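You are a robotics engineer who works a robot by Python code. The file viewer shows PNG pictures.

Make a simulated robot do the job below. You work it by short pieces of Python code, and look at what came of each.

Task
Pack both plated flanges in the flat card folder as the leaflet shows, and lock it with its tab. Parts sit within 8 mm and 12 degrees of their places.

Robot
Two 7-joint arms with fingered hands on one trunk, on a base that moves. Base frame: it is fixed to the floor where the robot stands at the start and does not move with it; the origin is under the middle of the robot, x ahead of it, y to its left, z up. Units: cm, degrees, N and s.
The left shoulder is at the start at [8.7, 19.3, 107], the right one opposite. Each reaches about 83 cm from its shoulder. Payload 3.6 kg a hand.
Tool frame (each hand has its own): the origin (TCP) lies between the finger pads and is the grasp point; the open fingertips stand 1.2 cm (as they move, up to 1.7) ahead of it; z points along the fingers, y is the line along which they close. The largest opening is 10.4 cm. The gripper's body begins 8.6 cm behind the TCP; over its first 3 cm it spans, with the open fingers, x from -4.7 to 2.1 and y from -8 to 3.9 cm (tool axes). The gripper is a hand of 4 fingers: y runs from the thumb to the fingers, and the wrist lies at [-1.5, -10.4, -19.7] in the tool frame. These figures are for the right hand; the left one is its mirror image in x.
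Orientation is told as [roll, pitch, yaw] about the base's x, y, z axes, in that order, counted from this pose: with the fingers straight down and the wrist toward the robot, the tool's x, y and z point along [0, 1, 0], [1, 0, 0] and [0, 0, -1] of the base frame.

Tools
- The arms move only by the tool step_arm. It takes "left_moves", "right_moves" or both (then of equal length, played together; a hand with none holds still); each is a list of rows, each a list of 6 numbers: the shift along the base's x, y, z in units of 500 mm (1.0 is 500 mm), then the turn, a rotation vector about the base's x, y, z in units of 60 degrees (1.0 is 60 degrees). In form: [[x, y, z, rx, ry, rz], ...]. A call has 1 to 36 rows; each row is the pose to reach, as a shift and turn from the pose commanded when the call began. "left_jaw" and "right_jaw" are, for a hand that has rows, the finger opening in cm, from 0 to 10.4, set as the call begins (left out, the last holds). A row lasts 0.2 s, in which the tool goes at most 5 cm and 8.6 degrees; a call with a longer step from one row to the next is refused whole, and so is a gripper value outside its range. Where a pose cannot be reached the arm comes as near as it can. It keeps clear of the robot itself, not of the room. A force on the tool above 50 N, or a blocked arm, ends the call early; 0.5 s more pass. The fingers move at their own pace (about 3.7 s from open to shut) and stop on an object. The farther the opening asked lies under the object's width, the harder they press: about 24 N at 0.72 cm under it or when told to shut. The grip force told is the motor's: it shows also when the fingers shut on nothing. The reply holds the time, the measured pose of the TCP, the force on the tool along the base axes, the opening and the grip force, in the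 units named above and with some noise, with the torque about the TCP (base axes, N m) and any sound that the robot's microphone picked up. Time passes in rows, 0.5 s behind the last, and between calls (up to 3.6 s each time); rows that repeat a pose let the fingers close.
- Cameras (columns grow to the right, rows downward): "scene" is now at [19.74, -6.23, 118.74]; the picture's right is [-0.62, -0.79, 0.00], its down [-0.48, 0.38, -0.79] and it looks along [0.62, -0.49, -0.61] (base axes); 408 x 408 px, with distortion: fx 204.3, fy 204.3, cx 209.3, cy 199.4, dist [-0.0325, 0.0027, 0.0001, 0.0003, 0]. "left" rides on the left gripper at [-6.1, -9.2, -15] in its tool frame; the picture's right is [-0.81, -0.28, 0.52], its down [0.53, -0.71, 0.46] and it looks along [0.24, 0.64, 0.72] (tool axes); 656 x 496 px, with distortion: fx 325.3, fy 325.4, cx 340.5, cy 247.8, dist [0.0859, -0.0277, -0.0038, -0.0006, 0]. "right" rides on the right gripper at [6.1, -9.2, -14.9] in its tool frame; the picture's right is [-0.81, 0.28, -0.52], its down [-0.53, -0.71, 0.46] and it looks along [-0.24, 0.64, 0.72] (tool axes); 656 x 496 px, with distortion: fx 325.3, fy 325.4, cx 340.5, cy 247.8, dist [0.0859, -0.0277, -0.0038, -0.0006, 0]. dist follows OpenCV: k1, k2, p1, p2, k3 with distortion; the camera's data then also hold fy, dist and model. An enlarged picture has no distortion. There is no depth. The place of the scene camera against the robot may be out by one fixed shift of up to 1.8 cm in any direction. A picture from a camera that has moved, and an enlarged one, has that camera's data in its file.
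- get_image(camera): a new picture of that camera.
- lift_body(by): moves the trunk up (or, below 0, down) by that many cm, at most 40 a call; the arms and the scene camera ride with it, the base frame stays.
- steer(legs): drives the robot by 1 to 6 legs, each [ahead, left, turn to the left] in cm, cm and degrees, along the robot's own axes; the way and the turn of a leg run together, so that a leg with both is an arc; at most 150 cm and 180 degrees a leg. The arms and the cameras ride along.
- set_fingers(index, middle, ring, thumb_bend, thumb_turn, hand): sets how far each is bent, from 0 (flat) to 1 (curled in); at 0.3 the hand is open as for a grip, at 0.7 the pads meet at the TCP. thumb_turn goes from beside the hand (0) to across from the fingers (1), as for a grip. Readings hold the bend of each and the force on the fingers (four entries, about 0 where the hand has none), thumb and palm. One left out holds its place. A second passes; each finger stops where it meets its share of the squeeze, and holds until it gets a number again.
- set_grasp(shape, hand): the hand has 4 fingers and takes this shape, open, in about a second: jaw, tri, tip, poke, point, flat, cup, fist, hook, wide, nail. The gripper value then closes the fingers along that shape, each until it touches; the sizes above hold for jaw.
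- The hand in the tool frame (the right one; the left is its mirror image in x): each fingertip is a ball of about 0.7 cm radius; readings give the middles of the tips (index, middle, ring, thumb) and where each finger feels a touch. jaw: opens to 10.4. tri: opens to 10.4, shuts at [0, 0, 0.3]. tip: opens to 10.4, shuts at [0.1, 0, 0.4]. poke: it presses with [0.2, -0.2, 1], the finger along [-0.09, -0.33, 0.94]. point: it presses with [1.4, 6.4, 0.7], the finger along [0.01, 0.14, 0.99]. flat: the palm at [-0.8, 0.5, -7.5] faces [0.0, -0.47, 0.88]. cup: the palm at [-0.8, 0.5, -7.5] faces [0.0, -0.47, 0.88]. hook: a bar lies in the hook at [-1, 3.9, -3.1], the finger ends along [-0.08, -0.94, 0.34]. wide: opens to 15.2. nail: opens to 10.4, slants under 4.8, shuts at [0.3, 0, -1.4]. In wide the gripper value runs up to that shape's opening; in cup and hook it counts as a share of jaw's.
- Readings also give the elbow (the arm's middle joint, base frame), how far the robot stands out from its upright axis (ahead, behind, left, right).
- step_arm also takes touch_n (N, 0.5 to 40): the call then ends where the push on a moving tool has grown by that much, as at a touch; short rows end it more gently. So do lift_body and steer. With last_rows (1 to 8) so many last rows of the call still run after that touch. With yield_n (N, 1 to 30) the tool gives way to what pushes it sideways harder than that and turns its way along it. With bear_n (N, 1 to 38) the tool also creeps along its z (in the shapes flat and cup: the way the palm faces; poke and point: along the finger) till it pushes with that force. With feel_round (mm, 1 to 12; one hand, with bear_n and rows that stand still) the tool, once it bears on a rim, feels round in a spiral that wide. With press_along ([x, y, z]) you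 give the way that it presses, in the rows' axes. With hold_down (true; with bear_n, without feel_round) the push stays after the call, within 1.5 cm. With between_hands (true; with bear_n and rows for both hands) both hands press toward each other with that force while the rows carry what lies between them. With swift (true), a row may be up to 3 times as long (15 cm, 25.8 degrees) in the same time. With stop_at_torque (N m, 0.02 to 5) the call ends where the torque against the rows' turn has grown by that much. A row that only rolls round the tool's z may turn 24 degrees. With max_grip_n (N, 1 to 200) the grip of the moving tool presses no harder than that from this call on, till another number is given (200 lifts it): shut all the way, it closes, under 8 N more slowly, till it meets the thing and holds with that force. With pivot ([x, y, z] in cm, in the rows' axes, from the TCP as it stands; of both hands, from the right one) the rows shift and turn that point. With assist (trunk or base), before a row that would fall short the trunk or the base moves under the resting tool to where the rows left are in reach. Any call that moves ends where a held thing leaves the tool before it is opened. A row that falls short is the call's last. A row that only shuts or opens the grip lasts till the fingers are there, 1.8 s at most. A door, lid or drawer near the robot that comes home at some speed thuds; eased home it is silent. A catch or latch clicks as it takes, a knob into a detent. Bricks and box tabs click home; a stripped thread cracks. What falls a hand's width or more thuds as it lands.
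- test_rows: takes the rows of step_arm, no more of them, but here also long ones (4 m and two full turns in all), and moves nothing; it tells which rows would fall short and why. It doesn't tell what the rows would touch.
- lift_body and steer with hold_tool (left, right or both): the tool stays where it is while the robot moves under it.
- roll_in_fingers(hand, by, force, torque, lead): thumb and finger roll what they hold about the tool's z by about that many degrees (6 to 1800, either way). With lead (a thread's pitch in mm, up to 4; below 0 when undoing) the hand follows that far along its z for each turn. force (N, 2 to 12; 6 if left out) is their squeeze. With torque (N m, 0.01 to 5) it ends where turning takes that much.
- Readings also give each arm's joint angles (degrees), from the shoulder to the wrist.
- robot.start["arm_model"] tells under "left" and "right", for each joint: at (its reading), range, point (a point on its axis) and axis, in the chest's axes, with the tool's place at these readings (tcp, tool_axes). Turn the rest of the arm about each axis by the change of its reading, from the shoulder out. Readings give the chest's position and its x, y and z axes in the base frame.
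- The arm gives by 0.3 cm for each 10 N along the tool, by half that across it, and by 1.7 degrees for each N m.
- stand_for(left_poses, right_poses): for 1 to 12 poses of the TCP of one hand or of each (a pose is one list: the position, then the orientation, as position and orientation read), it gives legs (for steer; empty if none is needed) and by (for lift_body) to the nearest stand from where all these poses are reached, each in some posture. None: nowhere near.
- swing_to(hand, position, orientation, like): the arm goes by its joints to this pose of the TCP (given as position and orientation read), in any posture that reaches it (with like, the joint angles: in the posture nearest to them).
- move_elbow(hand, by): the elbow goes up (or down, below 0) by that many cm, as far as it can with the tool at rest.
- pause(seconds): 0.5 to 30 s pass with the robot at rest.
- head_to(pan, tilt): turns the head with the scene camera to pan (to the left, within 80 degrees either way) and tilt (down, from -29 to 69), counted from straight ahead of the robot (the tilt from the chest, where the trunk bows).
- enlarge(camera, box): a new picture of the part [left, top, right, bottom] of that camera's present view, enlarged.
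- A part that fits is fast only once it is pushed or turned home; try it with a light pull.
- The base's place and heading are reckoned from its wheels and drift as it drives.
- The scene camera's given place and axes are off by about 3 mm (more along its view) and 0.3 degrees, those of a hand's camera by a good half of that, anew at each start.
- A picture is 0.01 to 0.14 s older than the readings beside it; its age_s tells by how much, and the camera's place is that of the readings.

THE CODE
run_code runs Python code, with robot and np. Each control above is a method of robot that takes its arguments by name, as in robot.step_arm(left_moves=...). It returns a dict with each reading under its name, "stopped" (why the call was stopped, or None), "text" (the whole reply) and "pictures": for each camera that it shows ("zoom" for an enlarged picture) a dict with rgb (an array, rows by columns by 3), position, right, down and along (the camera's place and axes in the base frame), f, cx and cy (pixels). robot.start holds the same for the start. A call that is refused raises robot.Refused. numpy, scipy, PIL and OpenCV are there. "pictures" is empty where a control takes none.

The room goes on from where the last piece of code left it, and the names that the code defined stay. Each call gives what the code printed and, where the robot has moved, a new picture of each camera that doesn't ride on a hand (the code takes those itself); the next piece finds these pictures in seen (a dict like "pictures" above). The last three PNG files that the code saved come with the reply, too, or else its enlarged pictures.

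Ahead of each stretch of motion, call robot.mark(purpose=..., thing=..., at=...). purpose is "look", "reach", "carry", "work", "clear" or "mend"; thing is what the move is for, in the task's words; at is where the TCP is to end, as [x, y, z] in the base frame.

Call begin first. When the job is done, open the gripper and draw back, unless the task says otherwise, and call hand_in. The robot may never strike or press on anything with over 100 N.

Request:
begin()

```text
The code runs in /workdir/runs/start0.
time: 0.0
left_position: [47.92, -7.73, 109.92]
left_orientation: [0.1, 0.0, 0.0]
left_contact_force: [-0.3, -0.4, 0.4]
left_wrist_torque: [0.02, 0.05, -0.03]
left_width: 10.38
left_grip_force: 0.0
left_shape: jaw
left_bend: [0.3, 0.3, 0.3, 0.3, 0.97]
left_finger forces: [0.0, 0.0, 0.1, 0.0, 0.0, 0.0]
left_fingertips: [[-0.68, 5.79, 0.32], [1.15, 5.87, 0.33], [2.74, 5.96, 0.03], [0.02, -5.89, 0.22]]
left_joint angles: [139.5, 5.1, -63.1, 95.6, 68.6, -115.2, 80.4]
left_elbow: [38.23, 19.46, 116.34]
right_position: [31.11, -36.86, 114.75]
right_orientation: [0.0, 0.0, 0.0]
right_contact_force: [-0.2, -0.4, -0.3]
right_wrist_torque: [0.01, -0.04, 0.0]
right_width: 10.37
right_grip_force: 0.1
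right_shape: jaw
right_bend: [0.3, 0.3, 0.3, 0.3, 0.97]
right_finger forces: [0.0, 0.1, 0.1, 0.0, 0.0, 0.0]
right_fingertips: [[0.61, 5.81, 0.39], [-1.12, 5.81, 0.38], [-2.78, 5.82, -0.02], [0.04, -5.9, 0.2]]
right_joint angles: [32.3, 91.6, 68.2, 119.0, 106.3, -114.6, 33.9]
right_elbow: [10.11, -50.44, 110.47]
trunk travel left (down, up): [-29.9, 23.7]
robot x, y, heading: [-0.03, 0.06, -0.1]
stands out: [55.5, 28.4, 26.1, 56.8]
chest position: [7.0, 0.07, 108.07]
chest axes: [[0.8262, 0.0, -0.5633], [0.0, 1.0, 0.0], [0.5633, 0.0, 0.8262]]
head pan, tilt: [-38.1, 37.7]
at 0 s; pictures: scene
```

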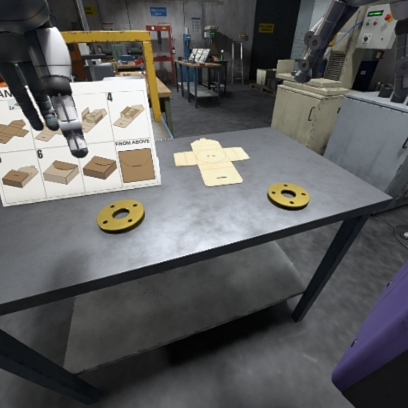

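```python
print(robot.start.keys())
print(robot.start['arm_model'])
p=robot.start['pictures']['scene']
print({k:v for k,v in p.items() if k!='rgb'})
r=robot.enlarge(camera='scene',box=[0,60,170,230])
print({k:(v if k!='rgb' else v.shape) for k,v in r['pictures']['zoom'].items()})
r=robot.enlarge(camera='scene',box=[165,115,260,210])
```

```text
dict_keys(['stopped', 'text', 'time', 'left_position', 'left_orientation', 'left_contact_force', 'left_wrist_torque', 'left_width', 'left_grip_force', 'left_shape', 'left_bend', 'left_finger forces', 'left_fingertips', 'left_joint angles', 'left_elbow', 'right_position', 'right_orientation', 'right_contact_force', 'right_wrist_torque', 'right_width', 'right_grip_force', 'right_shape', 'right_bend', 'right_finger forces', 'right_fingertips', 'right_joint angles', 'right_elbow', 'trunk travel left (down, up)', 'robot x, y, heading', 'stands out', 'chest position', 'chest axes', 'head pan, tilt', 'pictures', 'arm_model'])
{'left': {'at': [139.48, 5.13, -63.06, 95.61, 68.61, -115.17, 80.41], 'range': [[-66.0, 170.0], [-23.0, 147.0], [-147.0, 147.0], [2.0, 144.0], [-164.0, 164.0], [-115.0, 115.0], [-172.0, 172.0]], 'point': [[2.0, 12.46, 0.0], [2.0, 19.26, 0.0], [8.06, 20.1, 7.09], [21.34, 19.46, 24.66], [19.86, 11.24, 29.53], [12.92, -6.24, 35.0], [18.13, -6.24, 33.23]], 'axis': [[0.0, -1.0, 0.0], [-0.7602, 0.0, 0.6497], [-0.6471, -0.0893, -0.7572], [0.704, -0.4512, -0.5484], [0.3544, 0.8924, -0.2792], [-0.3163, -0.1665, -0.9339], [-0.9471, 0.0, 0.3208]], 'slides': [False, False, False, False, False, False, False], 'tcp': [32.66, -7.74, 24.58], 'tool_axes': [[0.0, 1.0, 0.0], [0.8262, 0.0, 0.5634], [0.5634, 0.0, -0.8262]]}, 'right': {'at': [32.33, 91.57, 68.22, 118.98, 106.32, -114.64, 33.86], 'range': [[-66.0, 170.0], [-23.0, 147.0],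 [-147.0, 147.0], [2.0, 144.0], [-164.0, 164.0], [-115.0, 115.0], [-172.0, 172.0]], 'point': [[2.0, -12.46, 0.0], [2.0, -19.26, 0.0], [1.86, -28.62, 0.22], [1.01, -50.38, 3.59], [-0.7, -48.22, 12.86], [-3.69, -38.3, 29.47], [1.52, -38.3, 27.71]], 'axis': [[0.0, -1.0, 0.0], [-0.845, 0.0, -0.5348], [-0.0147, -0.9996, 0.0232], [-0.983, 0.0102, -0.1832], [-0.1529, 0.5066, 0.8485], [0.1789, -0.8303, 0.5279], [0.9472, 0.0002, -0.3207]], 'slides': [False, False, False, False, False, False, False], 'tcp': [16.05, -36.8, 19.06], 'tool_axes': [[-0.0002, 1.0, -0.0001], [0.8261, 0.0003, 0.5635], [0.5635, 0.0, -0.8261]]}}
{'position': array([ 19.74,  -6.23, 118.74]), 'right': array([-0.6176, -0.7865,  0.    ]), 'down': array([-0.4807,  0.3775, -0.7914]), 'along': array([ 0.6224, -0.4888, -0.6113]), 'f': 204.3, 'cx': 209.3, 'cy': 199.4, 'fy': 204.3, 'dist': array([-0.0325,  0.0027,  0.0001,  0.0003,  0.    ]), 'model': 'radial', 'age_s': 0.024}
{'position': array([ 19.74,  -6.23, 118.74]), 'right': array([-0.6176, -0.7865,  0.    ]), 'down': array([-0.4807,  0.3775, -0.7914]), 'along': array([ 0.6224, -0.4888, -0.6113]), 'f': 461.8, 'cx': 496.9, 'cy': 333.6, 'age_s': 0.024, 'rgb': (408, 408, 3)}
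at 0 s; pictures: 002_zoom.png, 003_zoom.png
```

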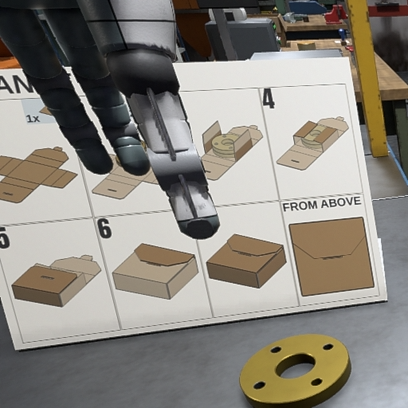

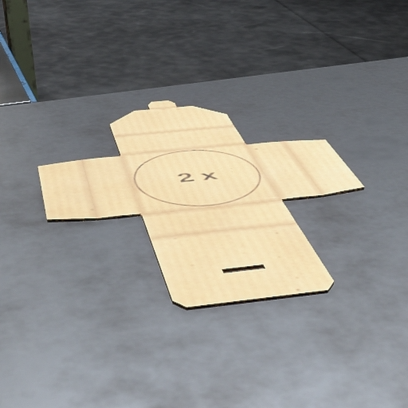

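```python
from PIL import Image
import cv2
def save(p,name,scale=1):
    im=Image.fromarray(p['rgb'])
    if scale!=1: im=im.resize((int(im.width*scale),int(im.height*scale)),Image.LANCZOS)
    im.save(name)
L0=robot.get_image(camera='left')['pictures']['left']
R0=robot.get_image(camera='right')['pictures']['right']
S0=robot.get_image(camera='scene')['pictures']['scene']
save(L0,'L0.png');save(R0,'R0.png');save(S0,'S0.png',2.5)
for p in (L0,R0): print({k:v for k,v in p.items() if k!='rgb'})
```

```text
{'position': array([ 38.72, -13.86, 124.89]), 'right': array([-0.2742, -0.8102, -0.518 ]), 'down': array([-0.7136,  0.5325, -0.4552]), 'along': array([ 0.6447,  0.2448, -0.7242]), 'f': 325.3, 'cx': 340.5, 'cy': 247.8, 'fy': 325.4, 'dist': array([ 0.0859, -0.0277, -0.0038, -0.0006,  0.    ]), 'model': 'radial', 'age_s': 0.037}
{'position': array([ 21.86, -30.67, 129.63]), 'right': array([ 0.2754, -0.8106,  0.5168]), 'down': array([-0.713 , -0.5328, -0.4558]), 'along': array([ 0.6448, -0.2429, -0.7247]), 'f': 325.3, 'cx': 340.5, 'cy': 247.8, 'fy': 325.4, 'dist': array([ 0.0859, -0.0277, -0.0038, -0.0006,  0.    ]), 'model': 'radial', 'age_s': 0.024}
at 0 s; pictures: L0.png, R0.png, S0.png
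```

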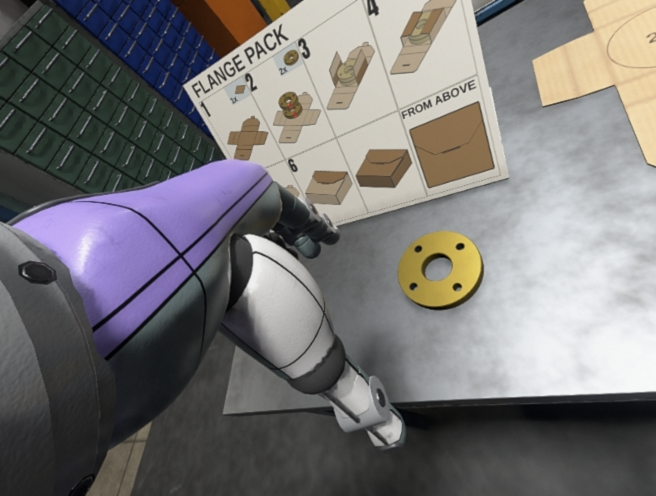

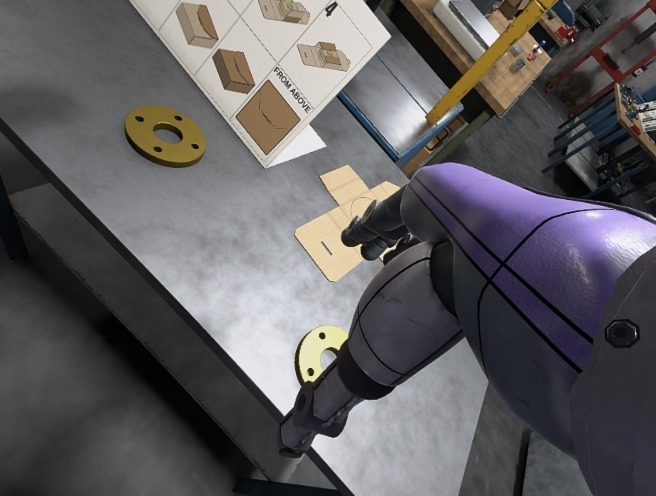

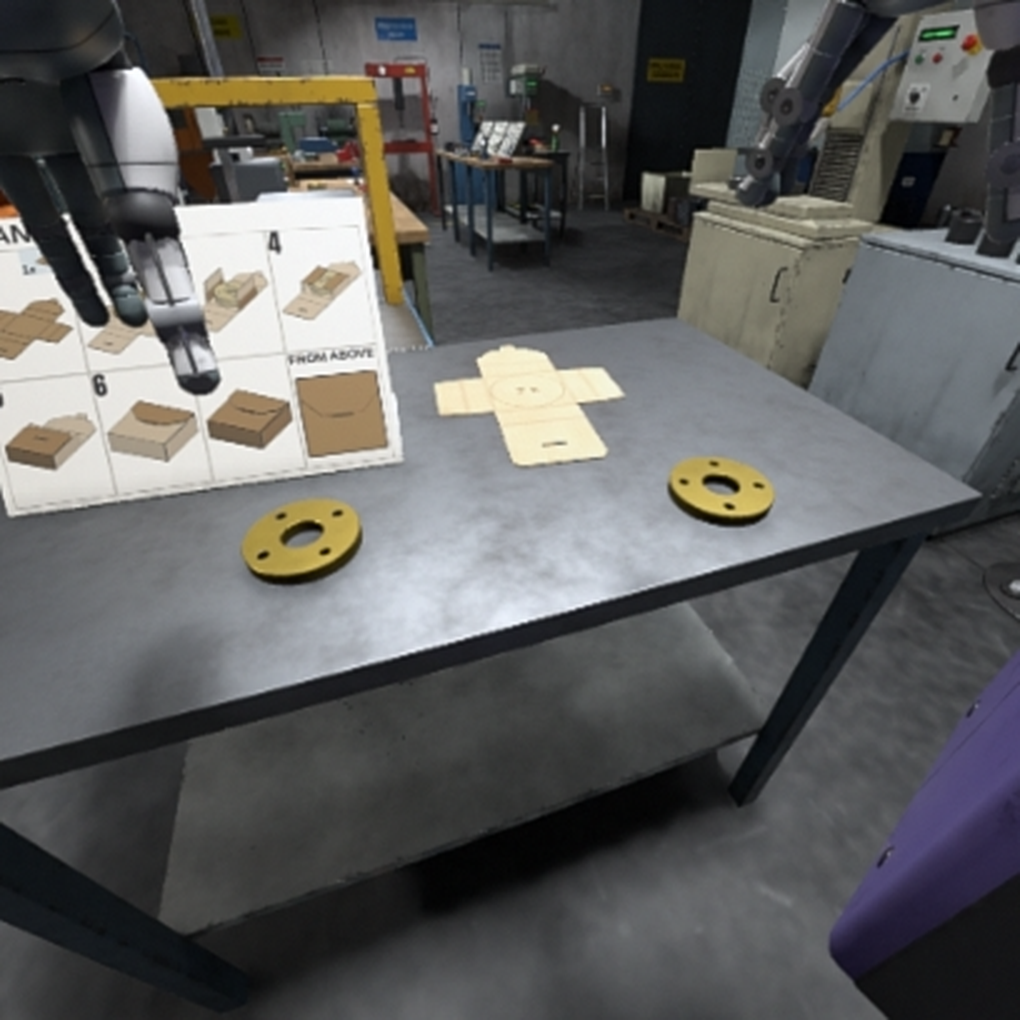

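```python
def zoom(cam,box,name=None,scale=1):
    p=robot.enlarge(camera=cam,box=box)['pictures']['zoom']
    if name: save(p,name,scale)
    return p
a=zoom('left',[185,15,345,175],'a.png',1.8)
b=zoom('left',[315,0,475,125],'b.png',1.6)
c=zoom('left',[290,85,510,225],'c.png',1.6)
print(a['rgb'].shape,b['rgb'].shape)
```

```text
(502, 656, 3) (502, 656, 3)
at 0 s; pictures: a.png, b.png, c.png
```

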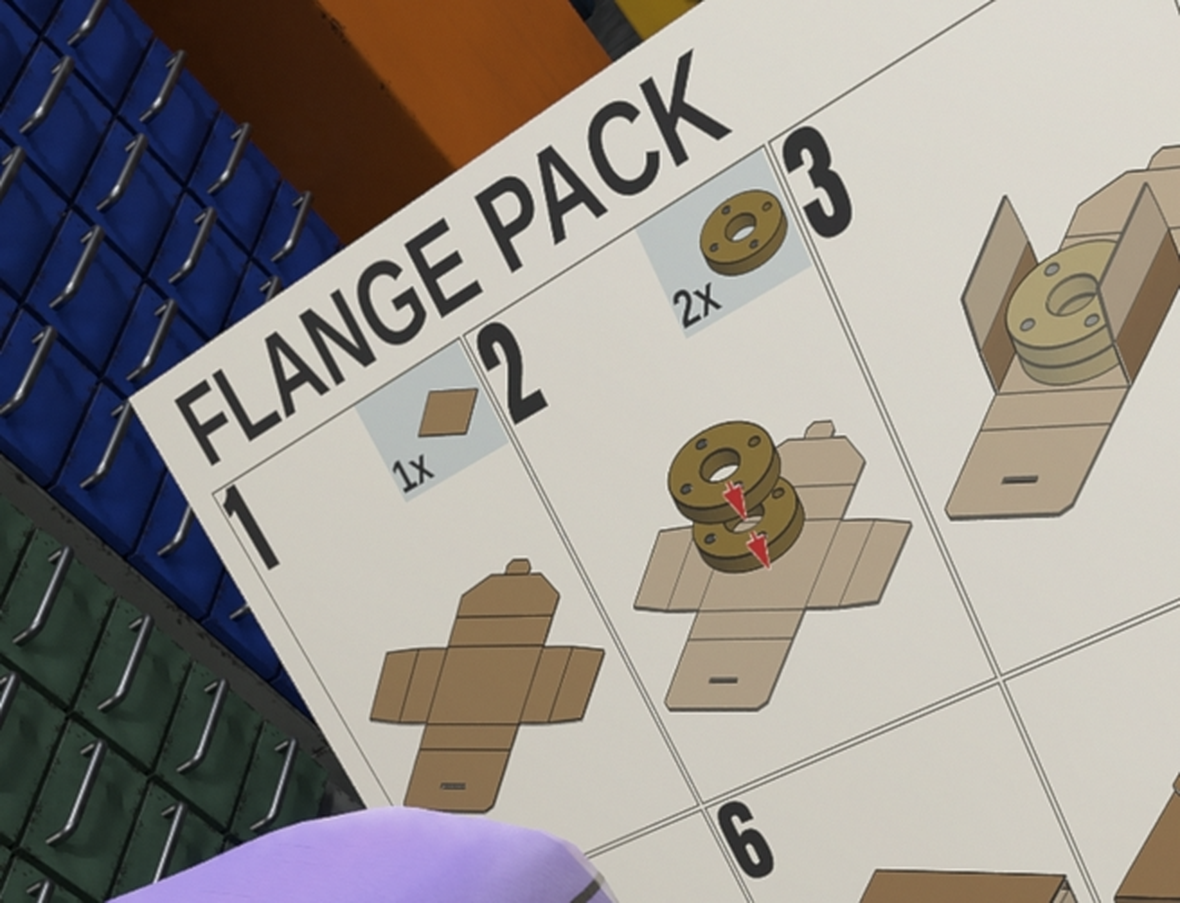

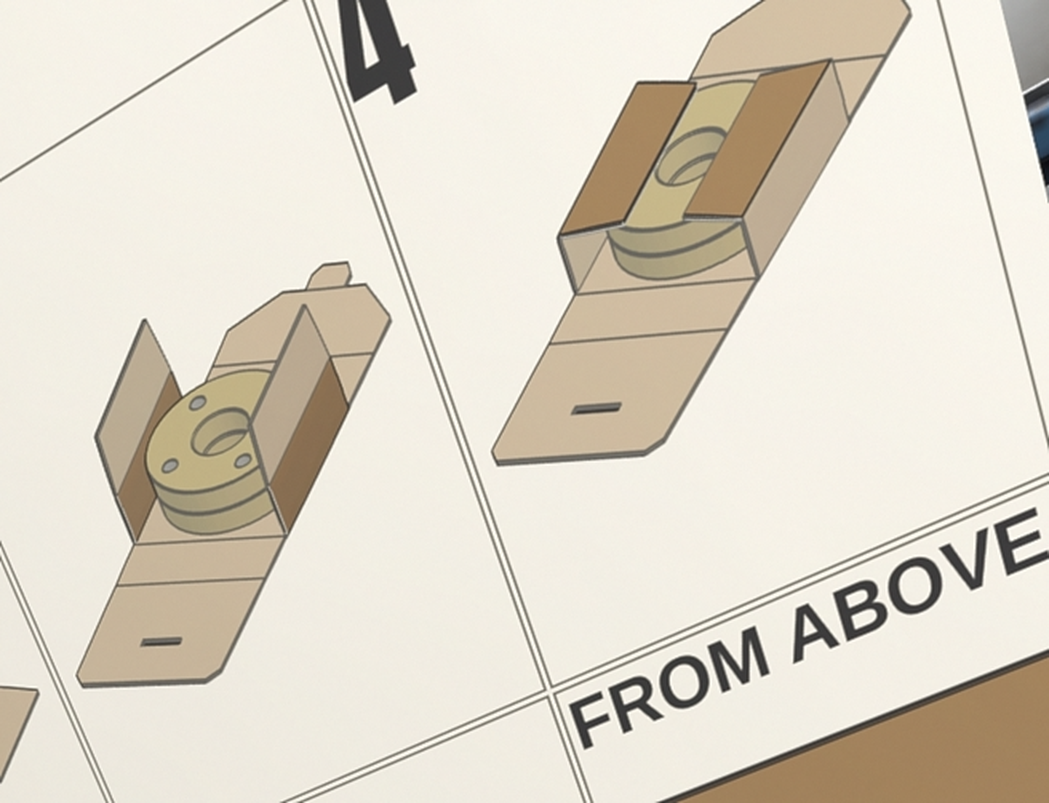

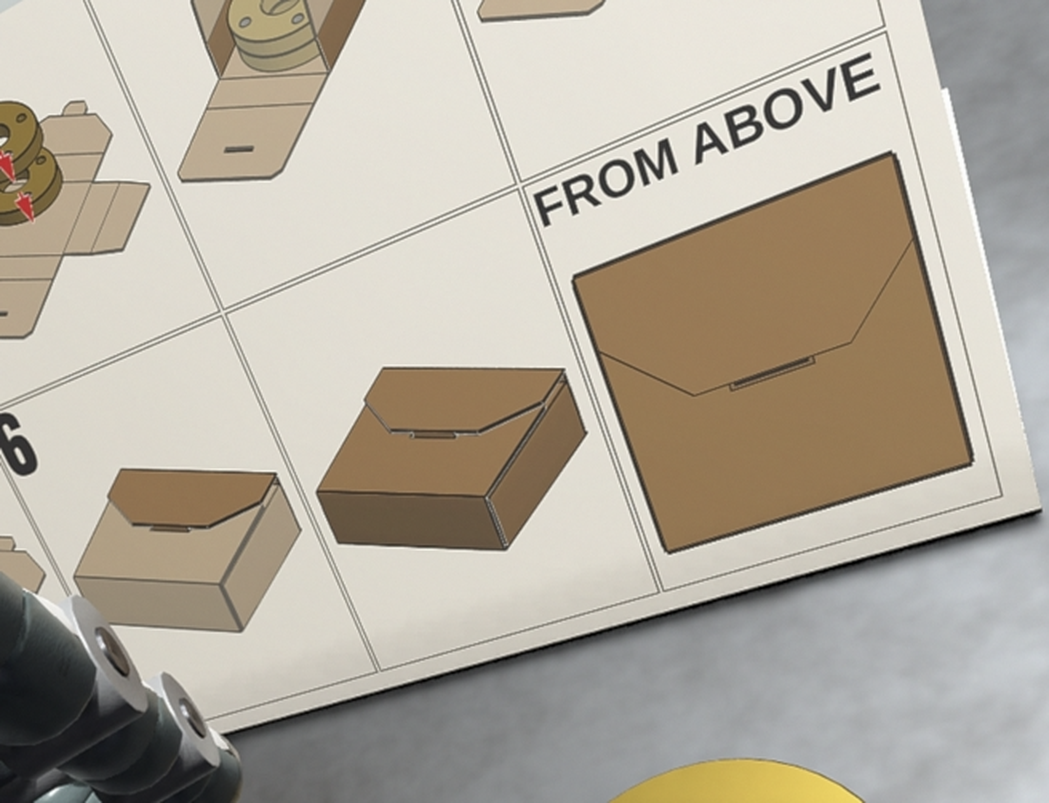

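```python
a=zoom('scene',[0,145,70,215],'a.png',2)
b=zoom('left',[296,140,416,215],'b.png',1.6)
c=zoom('right',[285,155,415,290],'c.png',1.6)
```

```text
at 0 s; pictures: a.png, b.png, c.png
```

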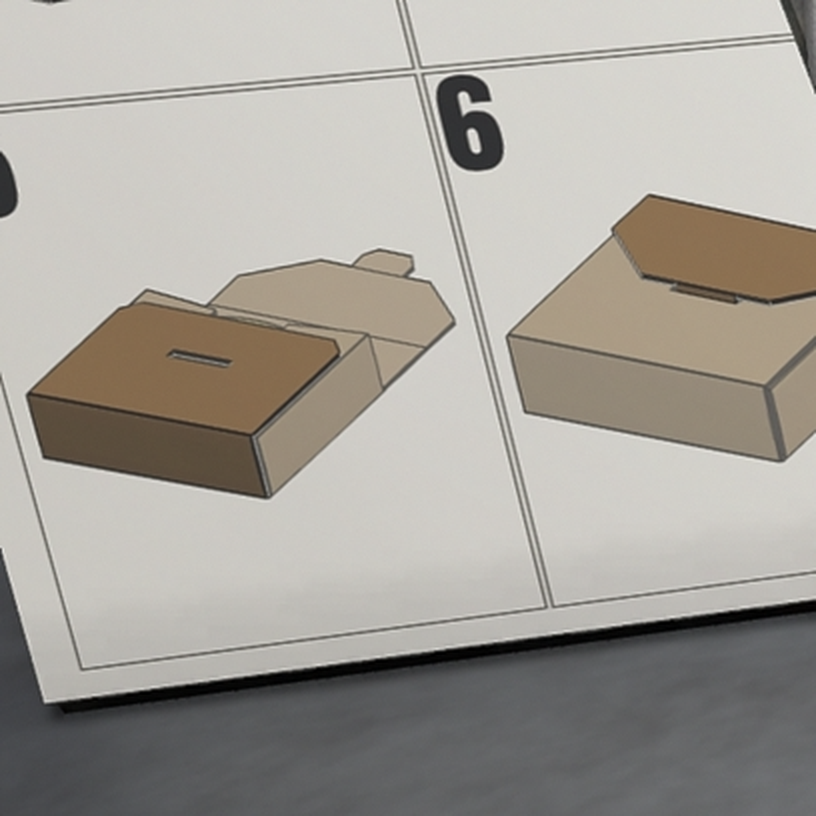

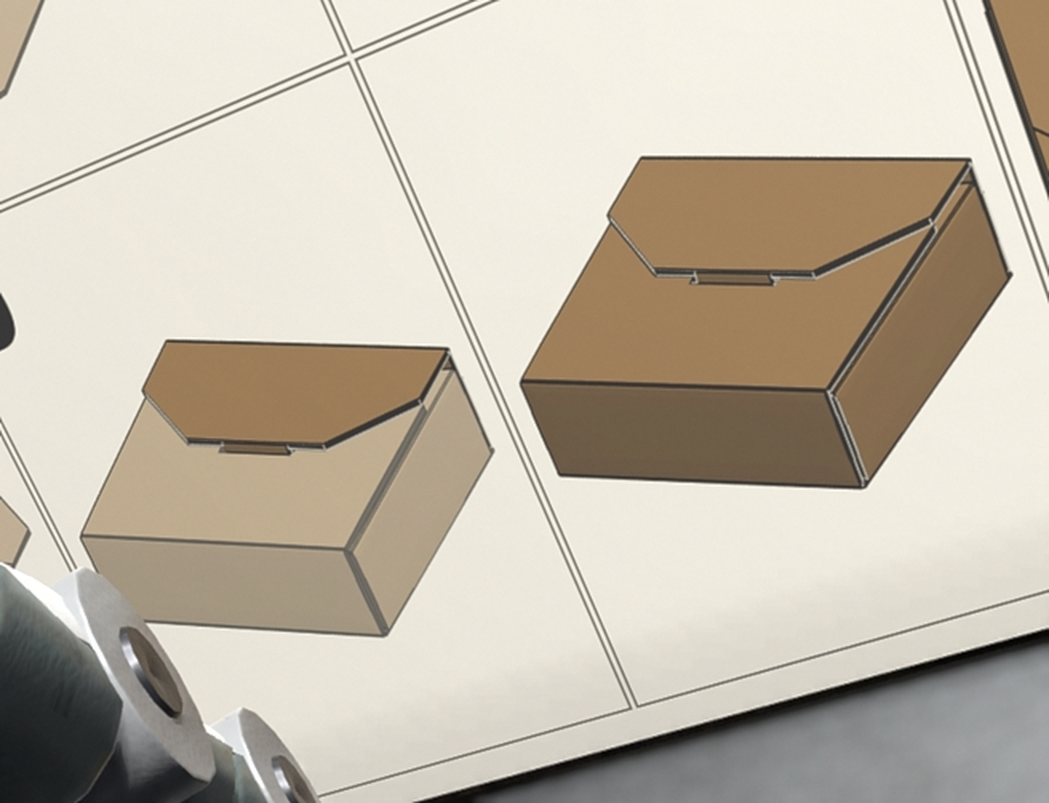

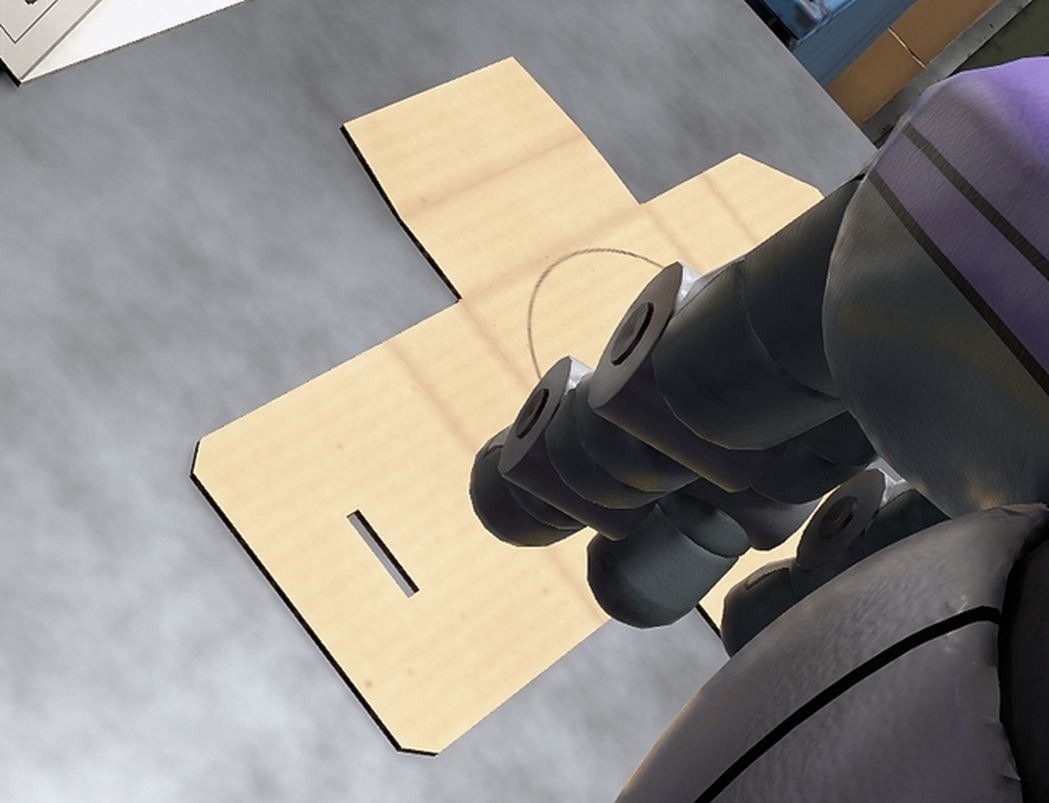

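```python
def ray(p,u,v):
    if 'dist' in p and p.get('dist') is not None:
        K=np.array([[p['f'],0,p['cx']],[0,p.get('fy',p['f']),p['cy']],[0,0,1.]])
        x,y=cv2.undistortPointsIter(np.array([[[u,v]]],float),K,np.array(p['dist'],float),None,None,(3,50,1e-9))[0,0]
    else:
        x=(u-p['cx'])/p['f'];y=(v-p['cy'])/p['f']
    d=np.array(p['along'])+x*np.array(p['right'])+y*np.array(p['down'])
    return np.array(p['position'],float),d/np.linalg.norm(d)
def onz(p,u,v,z):
    o,d=ray(p,u,v); return o+d*(z-o[2])/d[2]
def tri(*obs):
    A=np.zeros((3,3));b=np.zeros(3);rs=[]
    for p,u,v in obs:
        o,d=ray(p,u,v);M=np.eye(3)-np.outer(d,d);A+=M;b+=M@o;rs.append((o,M))
    X=np.linalg.solve(A,b)
    return X,[round(float(np.linalg.norm(M@(X-o))),2) for o,M in rs]
def proj(p,X):
    X=np.atleast_2d(np.array(X,float))-np.array(p['position'])
    c=np.stack([X@np.array(p['right']),X@np.array(p['down']),X@np.array(p['along'])],1)
    x=c[:,0]/c[:,2];y=c[:,1]/c[:,2]
    if 'dist' in p and p.get('dist') is not None:
        k1,k2,p1,p2,k3=p['dist'];r2=x*x+y*y;g=1+k1*r2+k2*r2**2+k3*r2**3
        x,y=x*g+2*p1*x*y+p2*(r2+2*x*x),y*g+p1*(r2+2*y*y)+2*p2*x*y
    return np.stack([p['cx']+p['f']*x,p['cy']+p.get('fy',p['f'])*y],1)
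def ortho(p,z,x0,x1,y0,y1,ppc=25,name=None,grid=True):
    # top view: up = +x, left = +y
    xs=np.arange(x1,x0,-1/ppc);ys=np.arange(y1,y0,-1/ppc)
    XX,YY=np.meshgrid(xs,ys,indexing='ij')
    uv=proj(p,np.stack([XX.ravel(),YY.ravel(),np.full(XX.size,z)],1)).astype(np.float32)
    im=cv2.remap(p['rgb'],uv[:,0].reshape(XX.shape),uv[:,1].reshape(XX.shape),cv2.INTER_CUBIC)
    im=np.ascontiguousarray(im)
    if grid:
        st=grid if grid is not True else 2
        ov=im.copy()
        for x in np.arange(np.ceil(x0/st)*st,x1,st):
            r=int(round((x1-x)*ppc));cv2.line(ov,(0,r),(im.shape[1],r),(0,0,255),1)
        for y in np.arange(np.ceil(y0/st)*st,y1,st):
            cc=int(round((y1-y)*ppc));cv2.line(ov,(cc,0),(cc,im.shape[0]),(0,0,255),1)
        im=cv2.addWeighted(im,0.78,ov,0.22,0)
        for x in np.arange(np.ceil(x0/st)*st,x1,st):
            cv2.putText(im,'%g'%x,(2,int(round((x1-x)*ppc))+4),0,0.4,(255,0,0),1)
        for y in np.arange(np.ceil(y0/st)*st,y1,st):
            cv2.putText(im,'%g'%y,(int(round((y1-y)*ppc))-12,12),0,0.4,(255,0,0),1)
    if name: Image.fromarray(im).save(name)
    return im
np.set_printoptions(precision=2,suppress=True)
ZR=c
ZS=zoom('scene',[168,120,254,206],'a.png',2.5)
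ZL=zoom('left',[500,0,656,175],'b.png',1.6)
print({k:v for k,v in ZL.items() if k!='rgb'})
print(tri((S0,301/2.5,534/2.5),(L0,438.5,268),(R0,167.5,133.5)))
```

```text
{'position': array([ 38.72, -13.86, 124.89]), 'right': array([-0.27, -0.81, -0.52]), 'down': array([-0.71,  0.53, -0.46]), 'along': array([ 0.64,  0.24, -0.72]), 'f': 980.5, 'cx': -315.0, 'cy': 706.5, 'age_s': 0.037}
(array([ 60.65, -12.17,  86.56]), [0.46, 0.2, 0.35])
at 0 s; pictures: a.png, b.png
```

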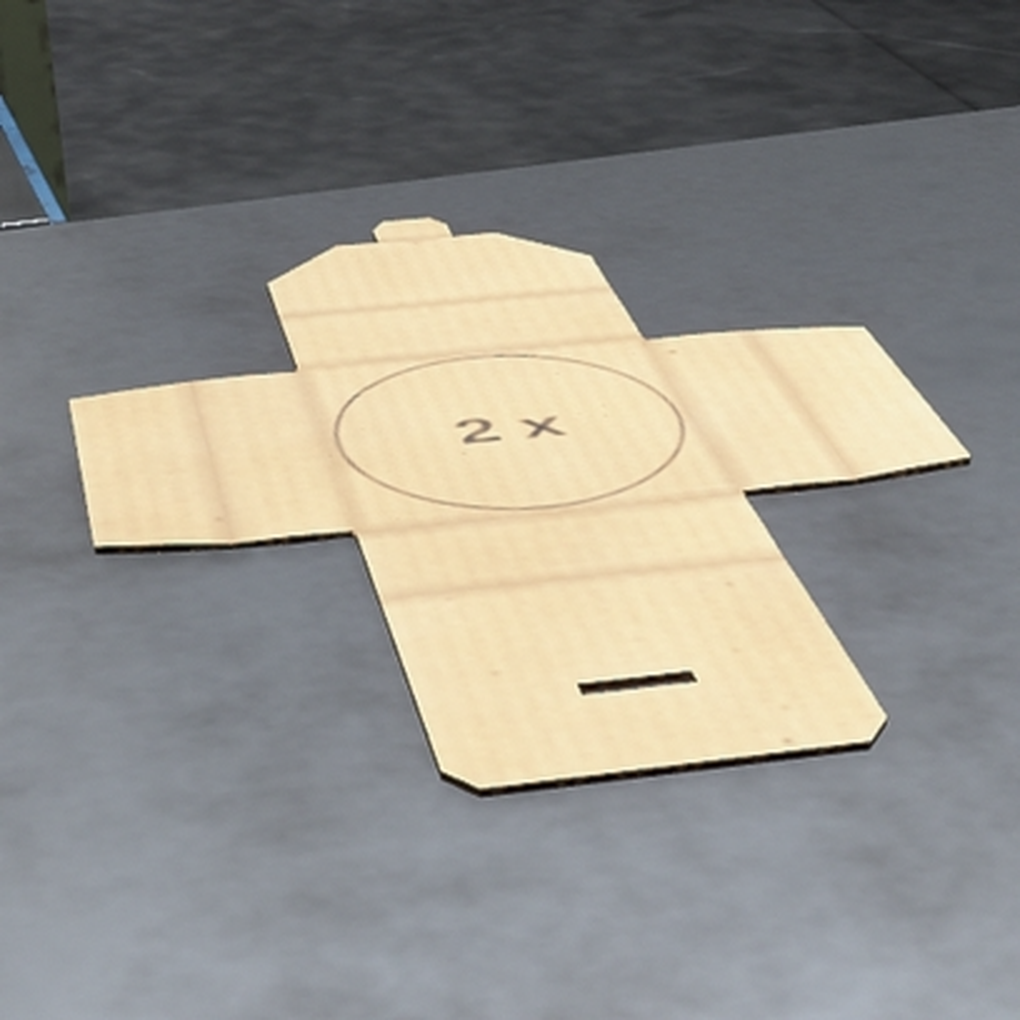

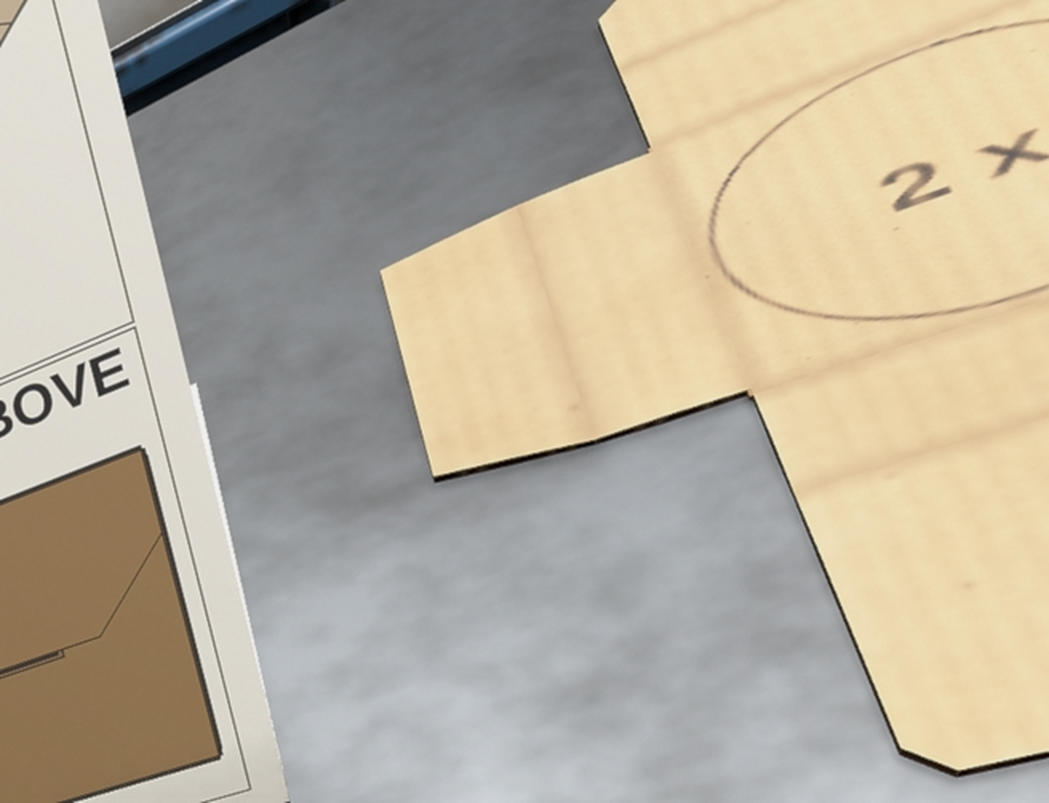

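```python
pts={'Lflap far':((70,400),(381,271),(513,57)),
'Lflap near':((95,547),(434,477),(344,124)),
'inner far L':((298,372),(650,152),(642,204)),
'inner near L':((356,532),(750,392),(461,299)),
'slotflap L1':((443,771),(902,749),(200,439)),
'slotflap L2':((481,789),(959,770),(195,474)),
'L crease near':((232,543),(596,438),(404,218)),
}
for k,(s,l,r) in pts.items():
    X,e=tri((ZS,s[0]/2.5,s[1]/2.5),(ZL,l[0]/1.6,l[1]/1.6),(ZR,r[0]/1.6,r[1]/1.6))
    X2,e2=tri((ZL,l[0]/1.6,l[1]/1.6),(ZR,r[0]/1.6,r[1]/1.6))
    print(k,X,e,X2,e2)
for k,(s,r) in {'slotR2':((869,743),(401,746)),'slotR1':((887,718),(438,751)),'slot far L':((579,684),(358,511)),'slot far R':((692,671),(420,590))}.items():
    print(k,tri((ZS,s[0]/2.5,s[1]/2.5),(ZR,r[0]/1.6,r[1]/1.6)))
FL=zoom('left',[390,225,490,315],'a.png',1.5)
FR=zoom('right',[115,95,215,175],'b.png',1.5)
FS=zoom('scene',[88,182,153,247],'c.png',2)
```

```text
Lflap far [ 84.45 -40.08  85.03] [0.26, 0.05, 0.31] [ 84.95 -40.31  84.47] [0.13, 0.13]
Lflap near [ 75.4  -35.65  85.04] [0.28, 0.04, 0.31] [ 75.8  -35.85  84.47] [0.13, 0.13]
inner far L [ 81.88 -47.16  84.92] [0.25, 0.07, 0.29] [ 82.36 -47.45  84.37] [0.13, 0.13]
inner near L [ 71.47 -42.07  85.04] [0.27, 0.08, 0.34] [ 71.89 -42.35  84.41] [0.16, 0.16]
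slotflap L1 [ 59.8  -36.45  85.08] [0.31, 0.07, 0.37] [ 60.08 -36.68  84.41] [0.15, 0.15]
slotflap L2 [ 58.69 -36.81  84.96] [0.34, 0.06, 0.39] [ 58.95 -37.07  84.25] [0.15, 0.15]
L crease near [ 73.3  -39.04  84.92] [0.31, 0.01, 0.32] [ 73.64 -39.27  84.38] [0.12, 0.12]
slotR2 (array([ 54.05, -45.77,  85.15]), [0.33, 0.33])
slotR1 (array([ 54.51, -46.87,  85.25]), [0.32, 0.32])
slot far L (array([ 60.69, -41.72,  85.2 ]), [0.36, 0.36])
slot far R (array([ 59.39, -44.53,  85.18]), [0.34, 0.34])
at 0 s; pictures: a.png, b.png, c.png
```

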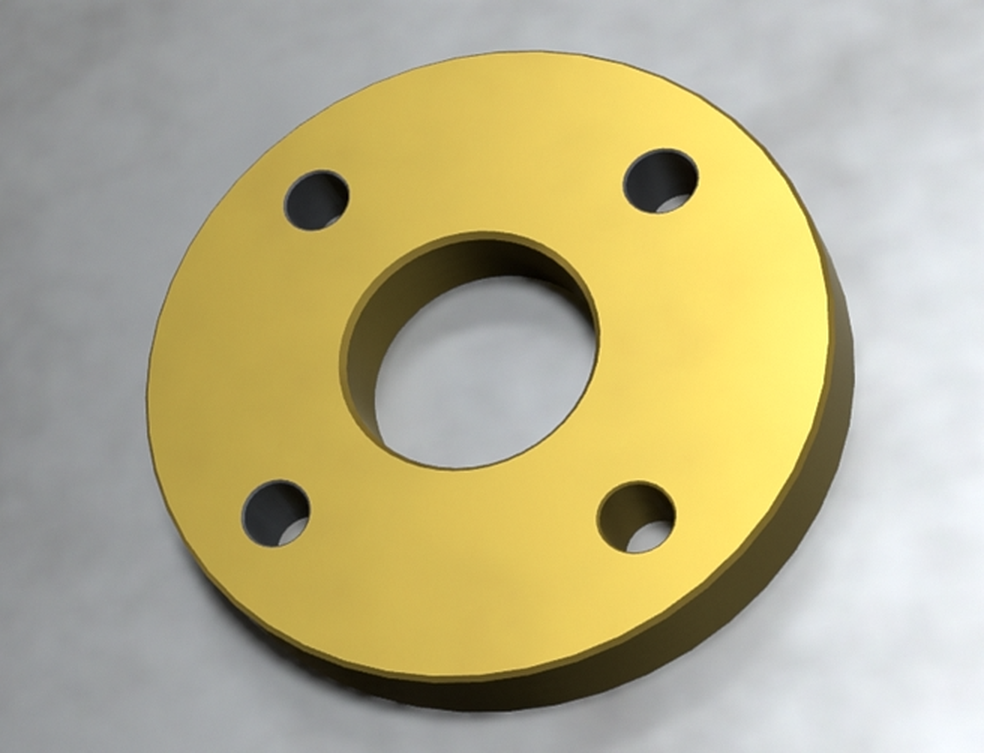

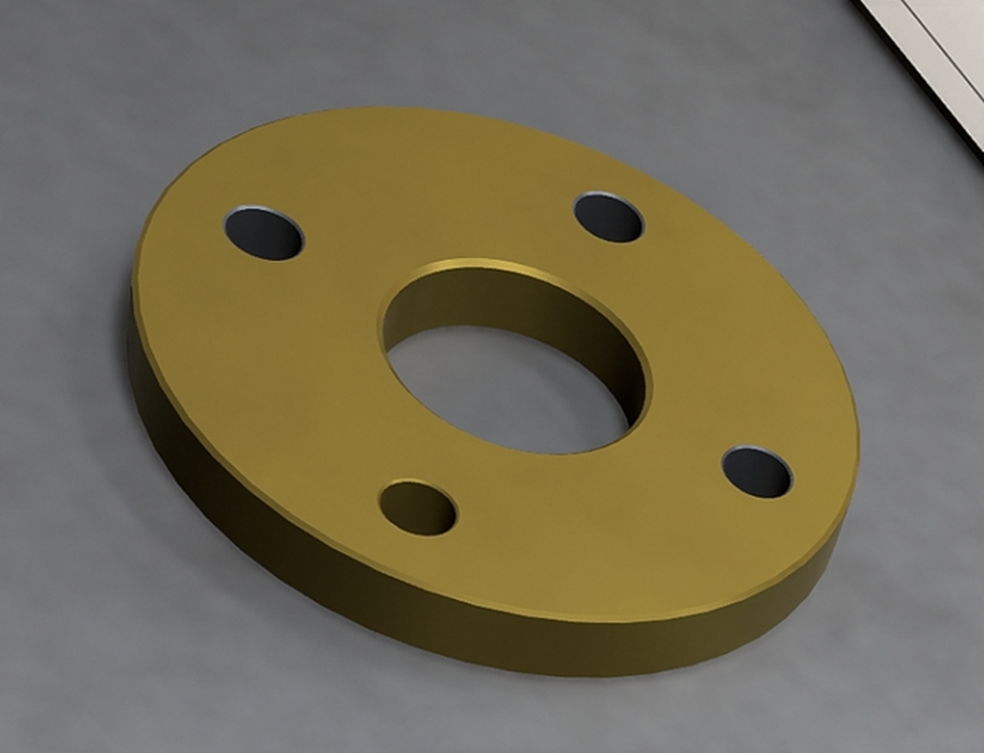

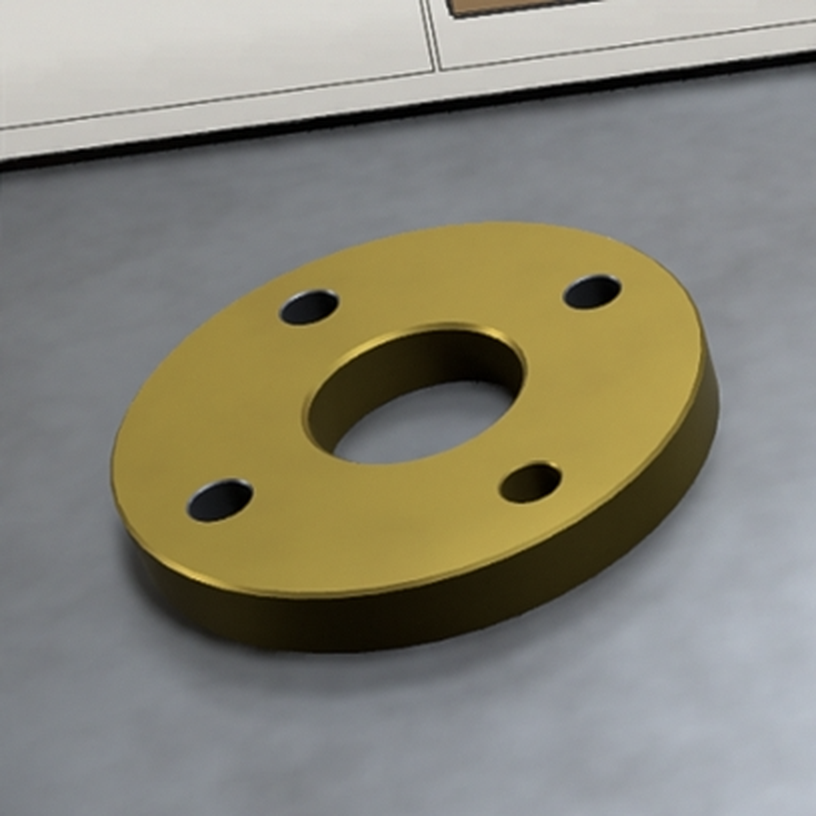

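```python
hl=[(316,200),(660,180),(637,517),(276,513)]
hr=[(609,216),(758,471),(418,507),(264,233)]
hs=[(309,307),(592,291),(531,481),(220,499)]
H1=[]
for l,r,s in zip(hl,hr,hs):
    X,e=tri((FL,l[0]/1.5,l[1]/1.5),(FR,r[0]/1.5,r[1]/1.5));H1.append(X)
    print(X,e,tri((FL,l[0]/1.5,l[1]/1.5),(FR,r[0]/1.5,r[1]/1.5),(FS,s[0]/2,s[1]/2)))
H1=np.array(H1);print(H1.mean(0))
ortho(FL,H1[:,2].mean(),53,69,-20,-4,50,'a.png',grid=1)
F2S=zoom('scene',[258,165,320,227],'b.png',2)
F2R=zoom('right',[280,315,380,395],'c.png',1.5)
```

```text
[ 65.13 -11.3   85.84] [0.14, 0.14] (array([ 64.78, -11.35,  86.48]), [0.08, 0.32, 0.31])
[ 62.11 -16.01  85.76] [0.15, 0.15] (array([ 61.79, -16.01,  86.44]), [0.07, 0.35, 0.33])
[ 57.37 -12.93  85.74] [0.15, 0.15] (array([ 57.1 , -12.97,  86.46]), [0.08, 0.37, 0.34])
[60.44 -8.21 85.77] [0.15, 0.15] (array([60.1 , -8.32, 86.51]), [0.1, 0.35, 0.34])
[ 61.26 -12.11  85.78]
at 0 s; pictures: a.png, b.png, c.png
```

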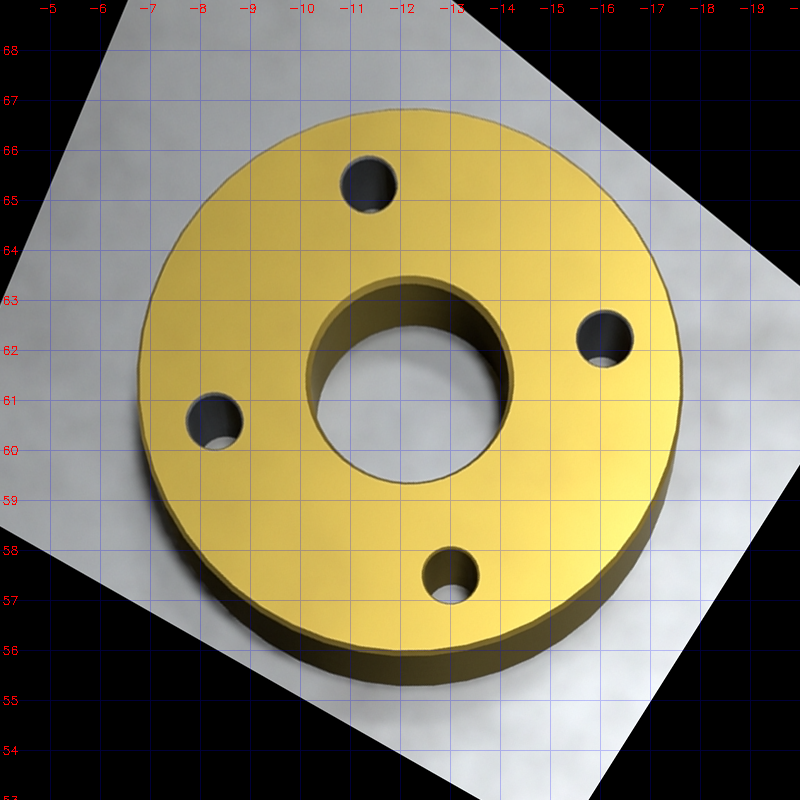

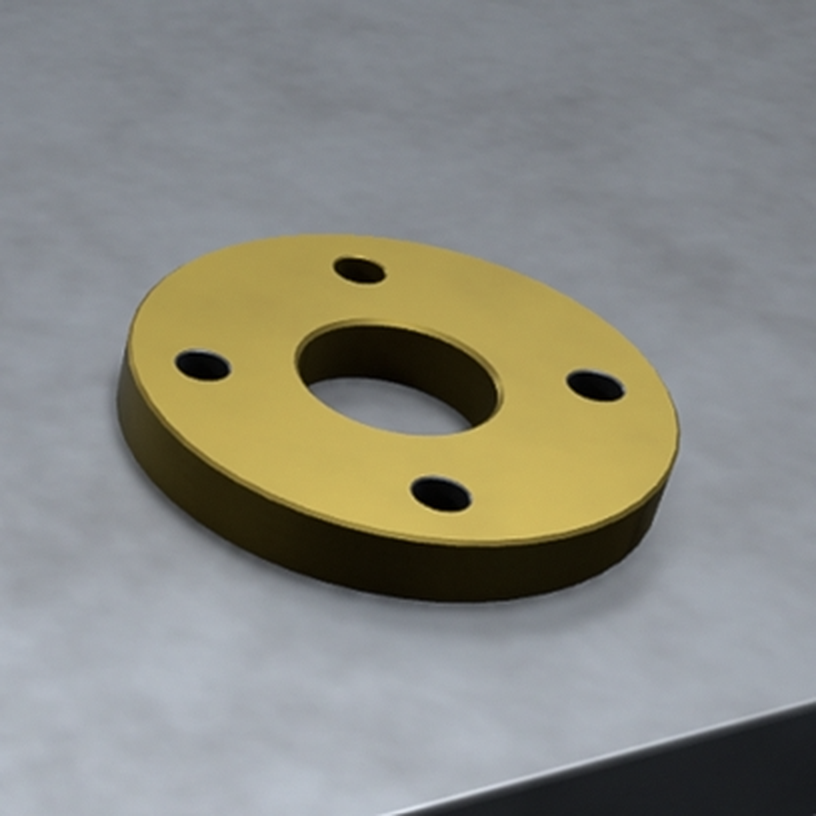

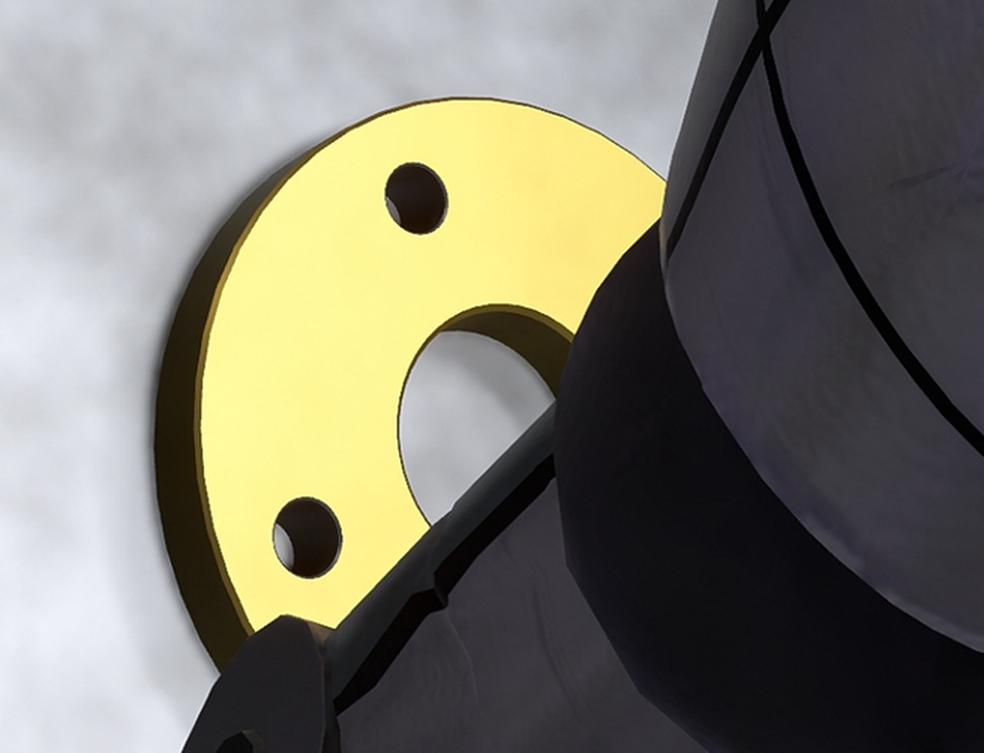

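```python
from scipy.optimize import least_squares
from scipy.spatial.transform import Rotation as Rot
obs=[]
for k,(s,l,r) in pts.items():
    obs.append(('card',[('s',ZS,s[0]/2.5,s[1]/2.5),('l',ZL,l[0]/1.6,l[1]/1.6),('r',ZR,r[0]/1.6,r[1]/1.6)]))
for k,(s,r) in {'slotR2':((869,743),(401,746)),'slotR1':((887,718),(438,751)),'slot far L':((579,684),(358,511)),'slot far R':((692,671),(420,590))}.items():
    obs.append(('card',[('s',ZS,s[0]/2.5,s[1]/2.5),('r',ZR,r[0]/1.6,r[1]/1.6)]))
for l,r,s in zip(hl,hr,hs):
    obs.append(('fl',[('l',FL,l[0]/1.5,l[1]/1.5),('r',FR,r[0]/1.5,r[1]/1.5),('s',FS,s[0]/2,s[1]/2)]))
obs.append(('fl',[('s',F2S,203/2,365/2),('r',F2R,416/1.5,198/1.5)]))
obs.append(('fl',[('s',F2S,441/2,494/2),('r',F2R,307/1.5,537/1.5)]))
def adj(p,dt,dr):
    q=dict(p);R=Rot.from_rotvec(np.radians(dr)).as_matrix()
    q['position']=np.array(p['position'])+dt
    for k in('right','down','along'): q[k]=R@np.array(p[k])
    return q
X0=np.array([tri(*[o[1:] for o in ob])[0] for _,ob in obs])
def res(v):
    cam={'s':v[0:6],'l':v[6:12],'r':v[12:18]};zc,zf=v[18:20];XY=v[20:].reshape(-1,2)
    out=[]
    for (t,ob),xy in zip(obs,XY):
        X=[xy[0],xy[1],zc if t=='card' else zf]
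        for c_,p,u,w in ob:
            q=adj(p,cam[c_][:3],cam[c_][3:])
            out+=list((proj(q,X)[0]-[u,w])/0.8)
    out+=list(v[0:3]/0.9)+list(v[3:6]/0.25)+list(v[6:9]/0.17)+list(v[9:12]/0.17)+list(v[12:15]/0.17)+list(v[15:18]/0.17)
    return np.array(out)
v0=np.r_[np.zeros(18),84.5,85.8,X0[:,:2].ravel()]
s=least_squares(res,v0);v=s.x
cov=np.linalg.inv(s.jac.T@s.jac)
print(v[:20],np.sqrt(np.diag(cov))[:20],s.cost)
zc,zf=v[18:20]
S0a=adj(S0,v[0:3],v[3:6]);ZSa=adj(ZS,v[0:3],v[3:6]);F2Sa=adj(F2S,v[0:3],v[3:6])
BA0=v.copy()
print(v[20:].reshape(-1,2))
ortho(S0a,zc-0.3,10,125,-100,30,7,'a.png',grid=10)
ortho(ZSa,zc,50,94,-68,-30,25,'b.png',grid=2)
ortho(F2Sa,zf,32,50,-60,-42,40,'c.png',grid=1)
```

```text
[-0.68 -0.08 -0.69  0.04 -0.23  0.12 -0.08  0.06  0.01  0.07  0.05 -0.08
  0.1  -0.06  0.02 -0.08  0.01 -0.03 84.22 85.54] [0.19 0.24 0.19 0.12 0.1  0.13 0.15 0.15 0.13 0.13 0.13 0.12 0.15 0.15
 0.14 0.12 0.11 0.12 0.49 0.48] 5.943624090062987
[[ 85.19 -40.48]
 [ 76.   -35.99]
 [ 82.45 -47.59]
 [ 72.01 -42.5 ]
 [ 60.15 -36.8 ]
 [ 58.94 -37.11]
 [ 73.74 -39.37]
 [ 54.42 -46.29]
 [ 54.97 -47.46]
 [ 61.22 -42.2 ]
 [ 59.88 -45.05]
 [ 65.35 -11.27]
 [ 62.25 -16.02]
 [ 57.48 -12.93]
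 [ 60.59  -8.18]
 [ 43.96 -47.97]
 [ 38.3  -48.12]]
at 0 s; pictures: a.png, b.png, c.png
```

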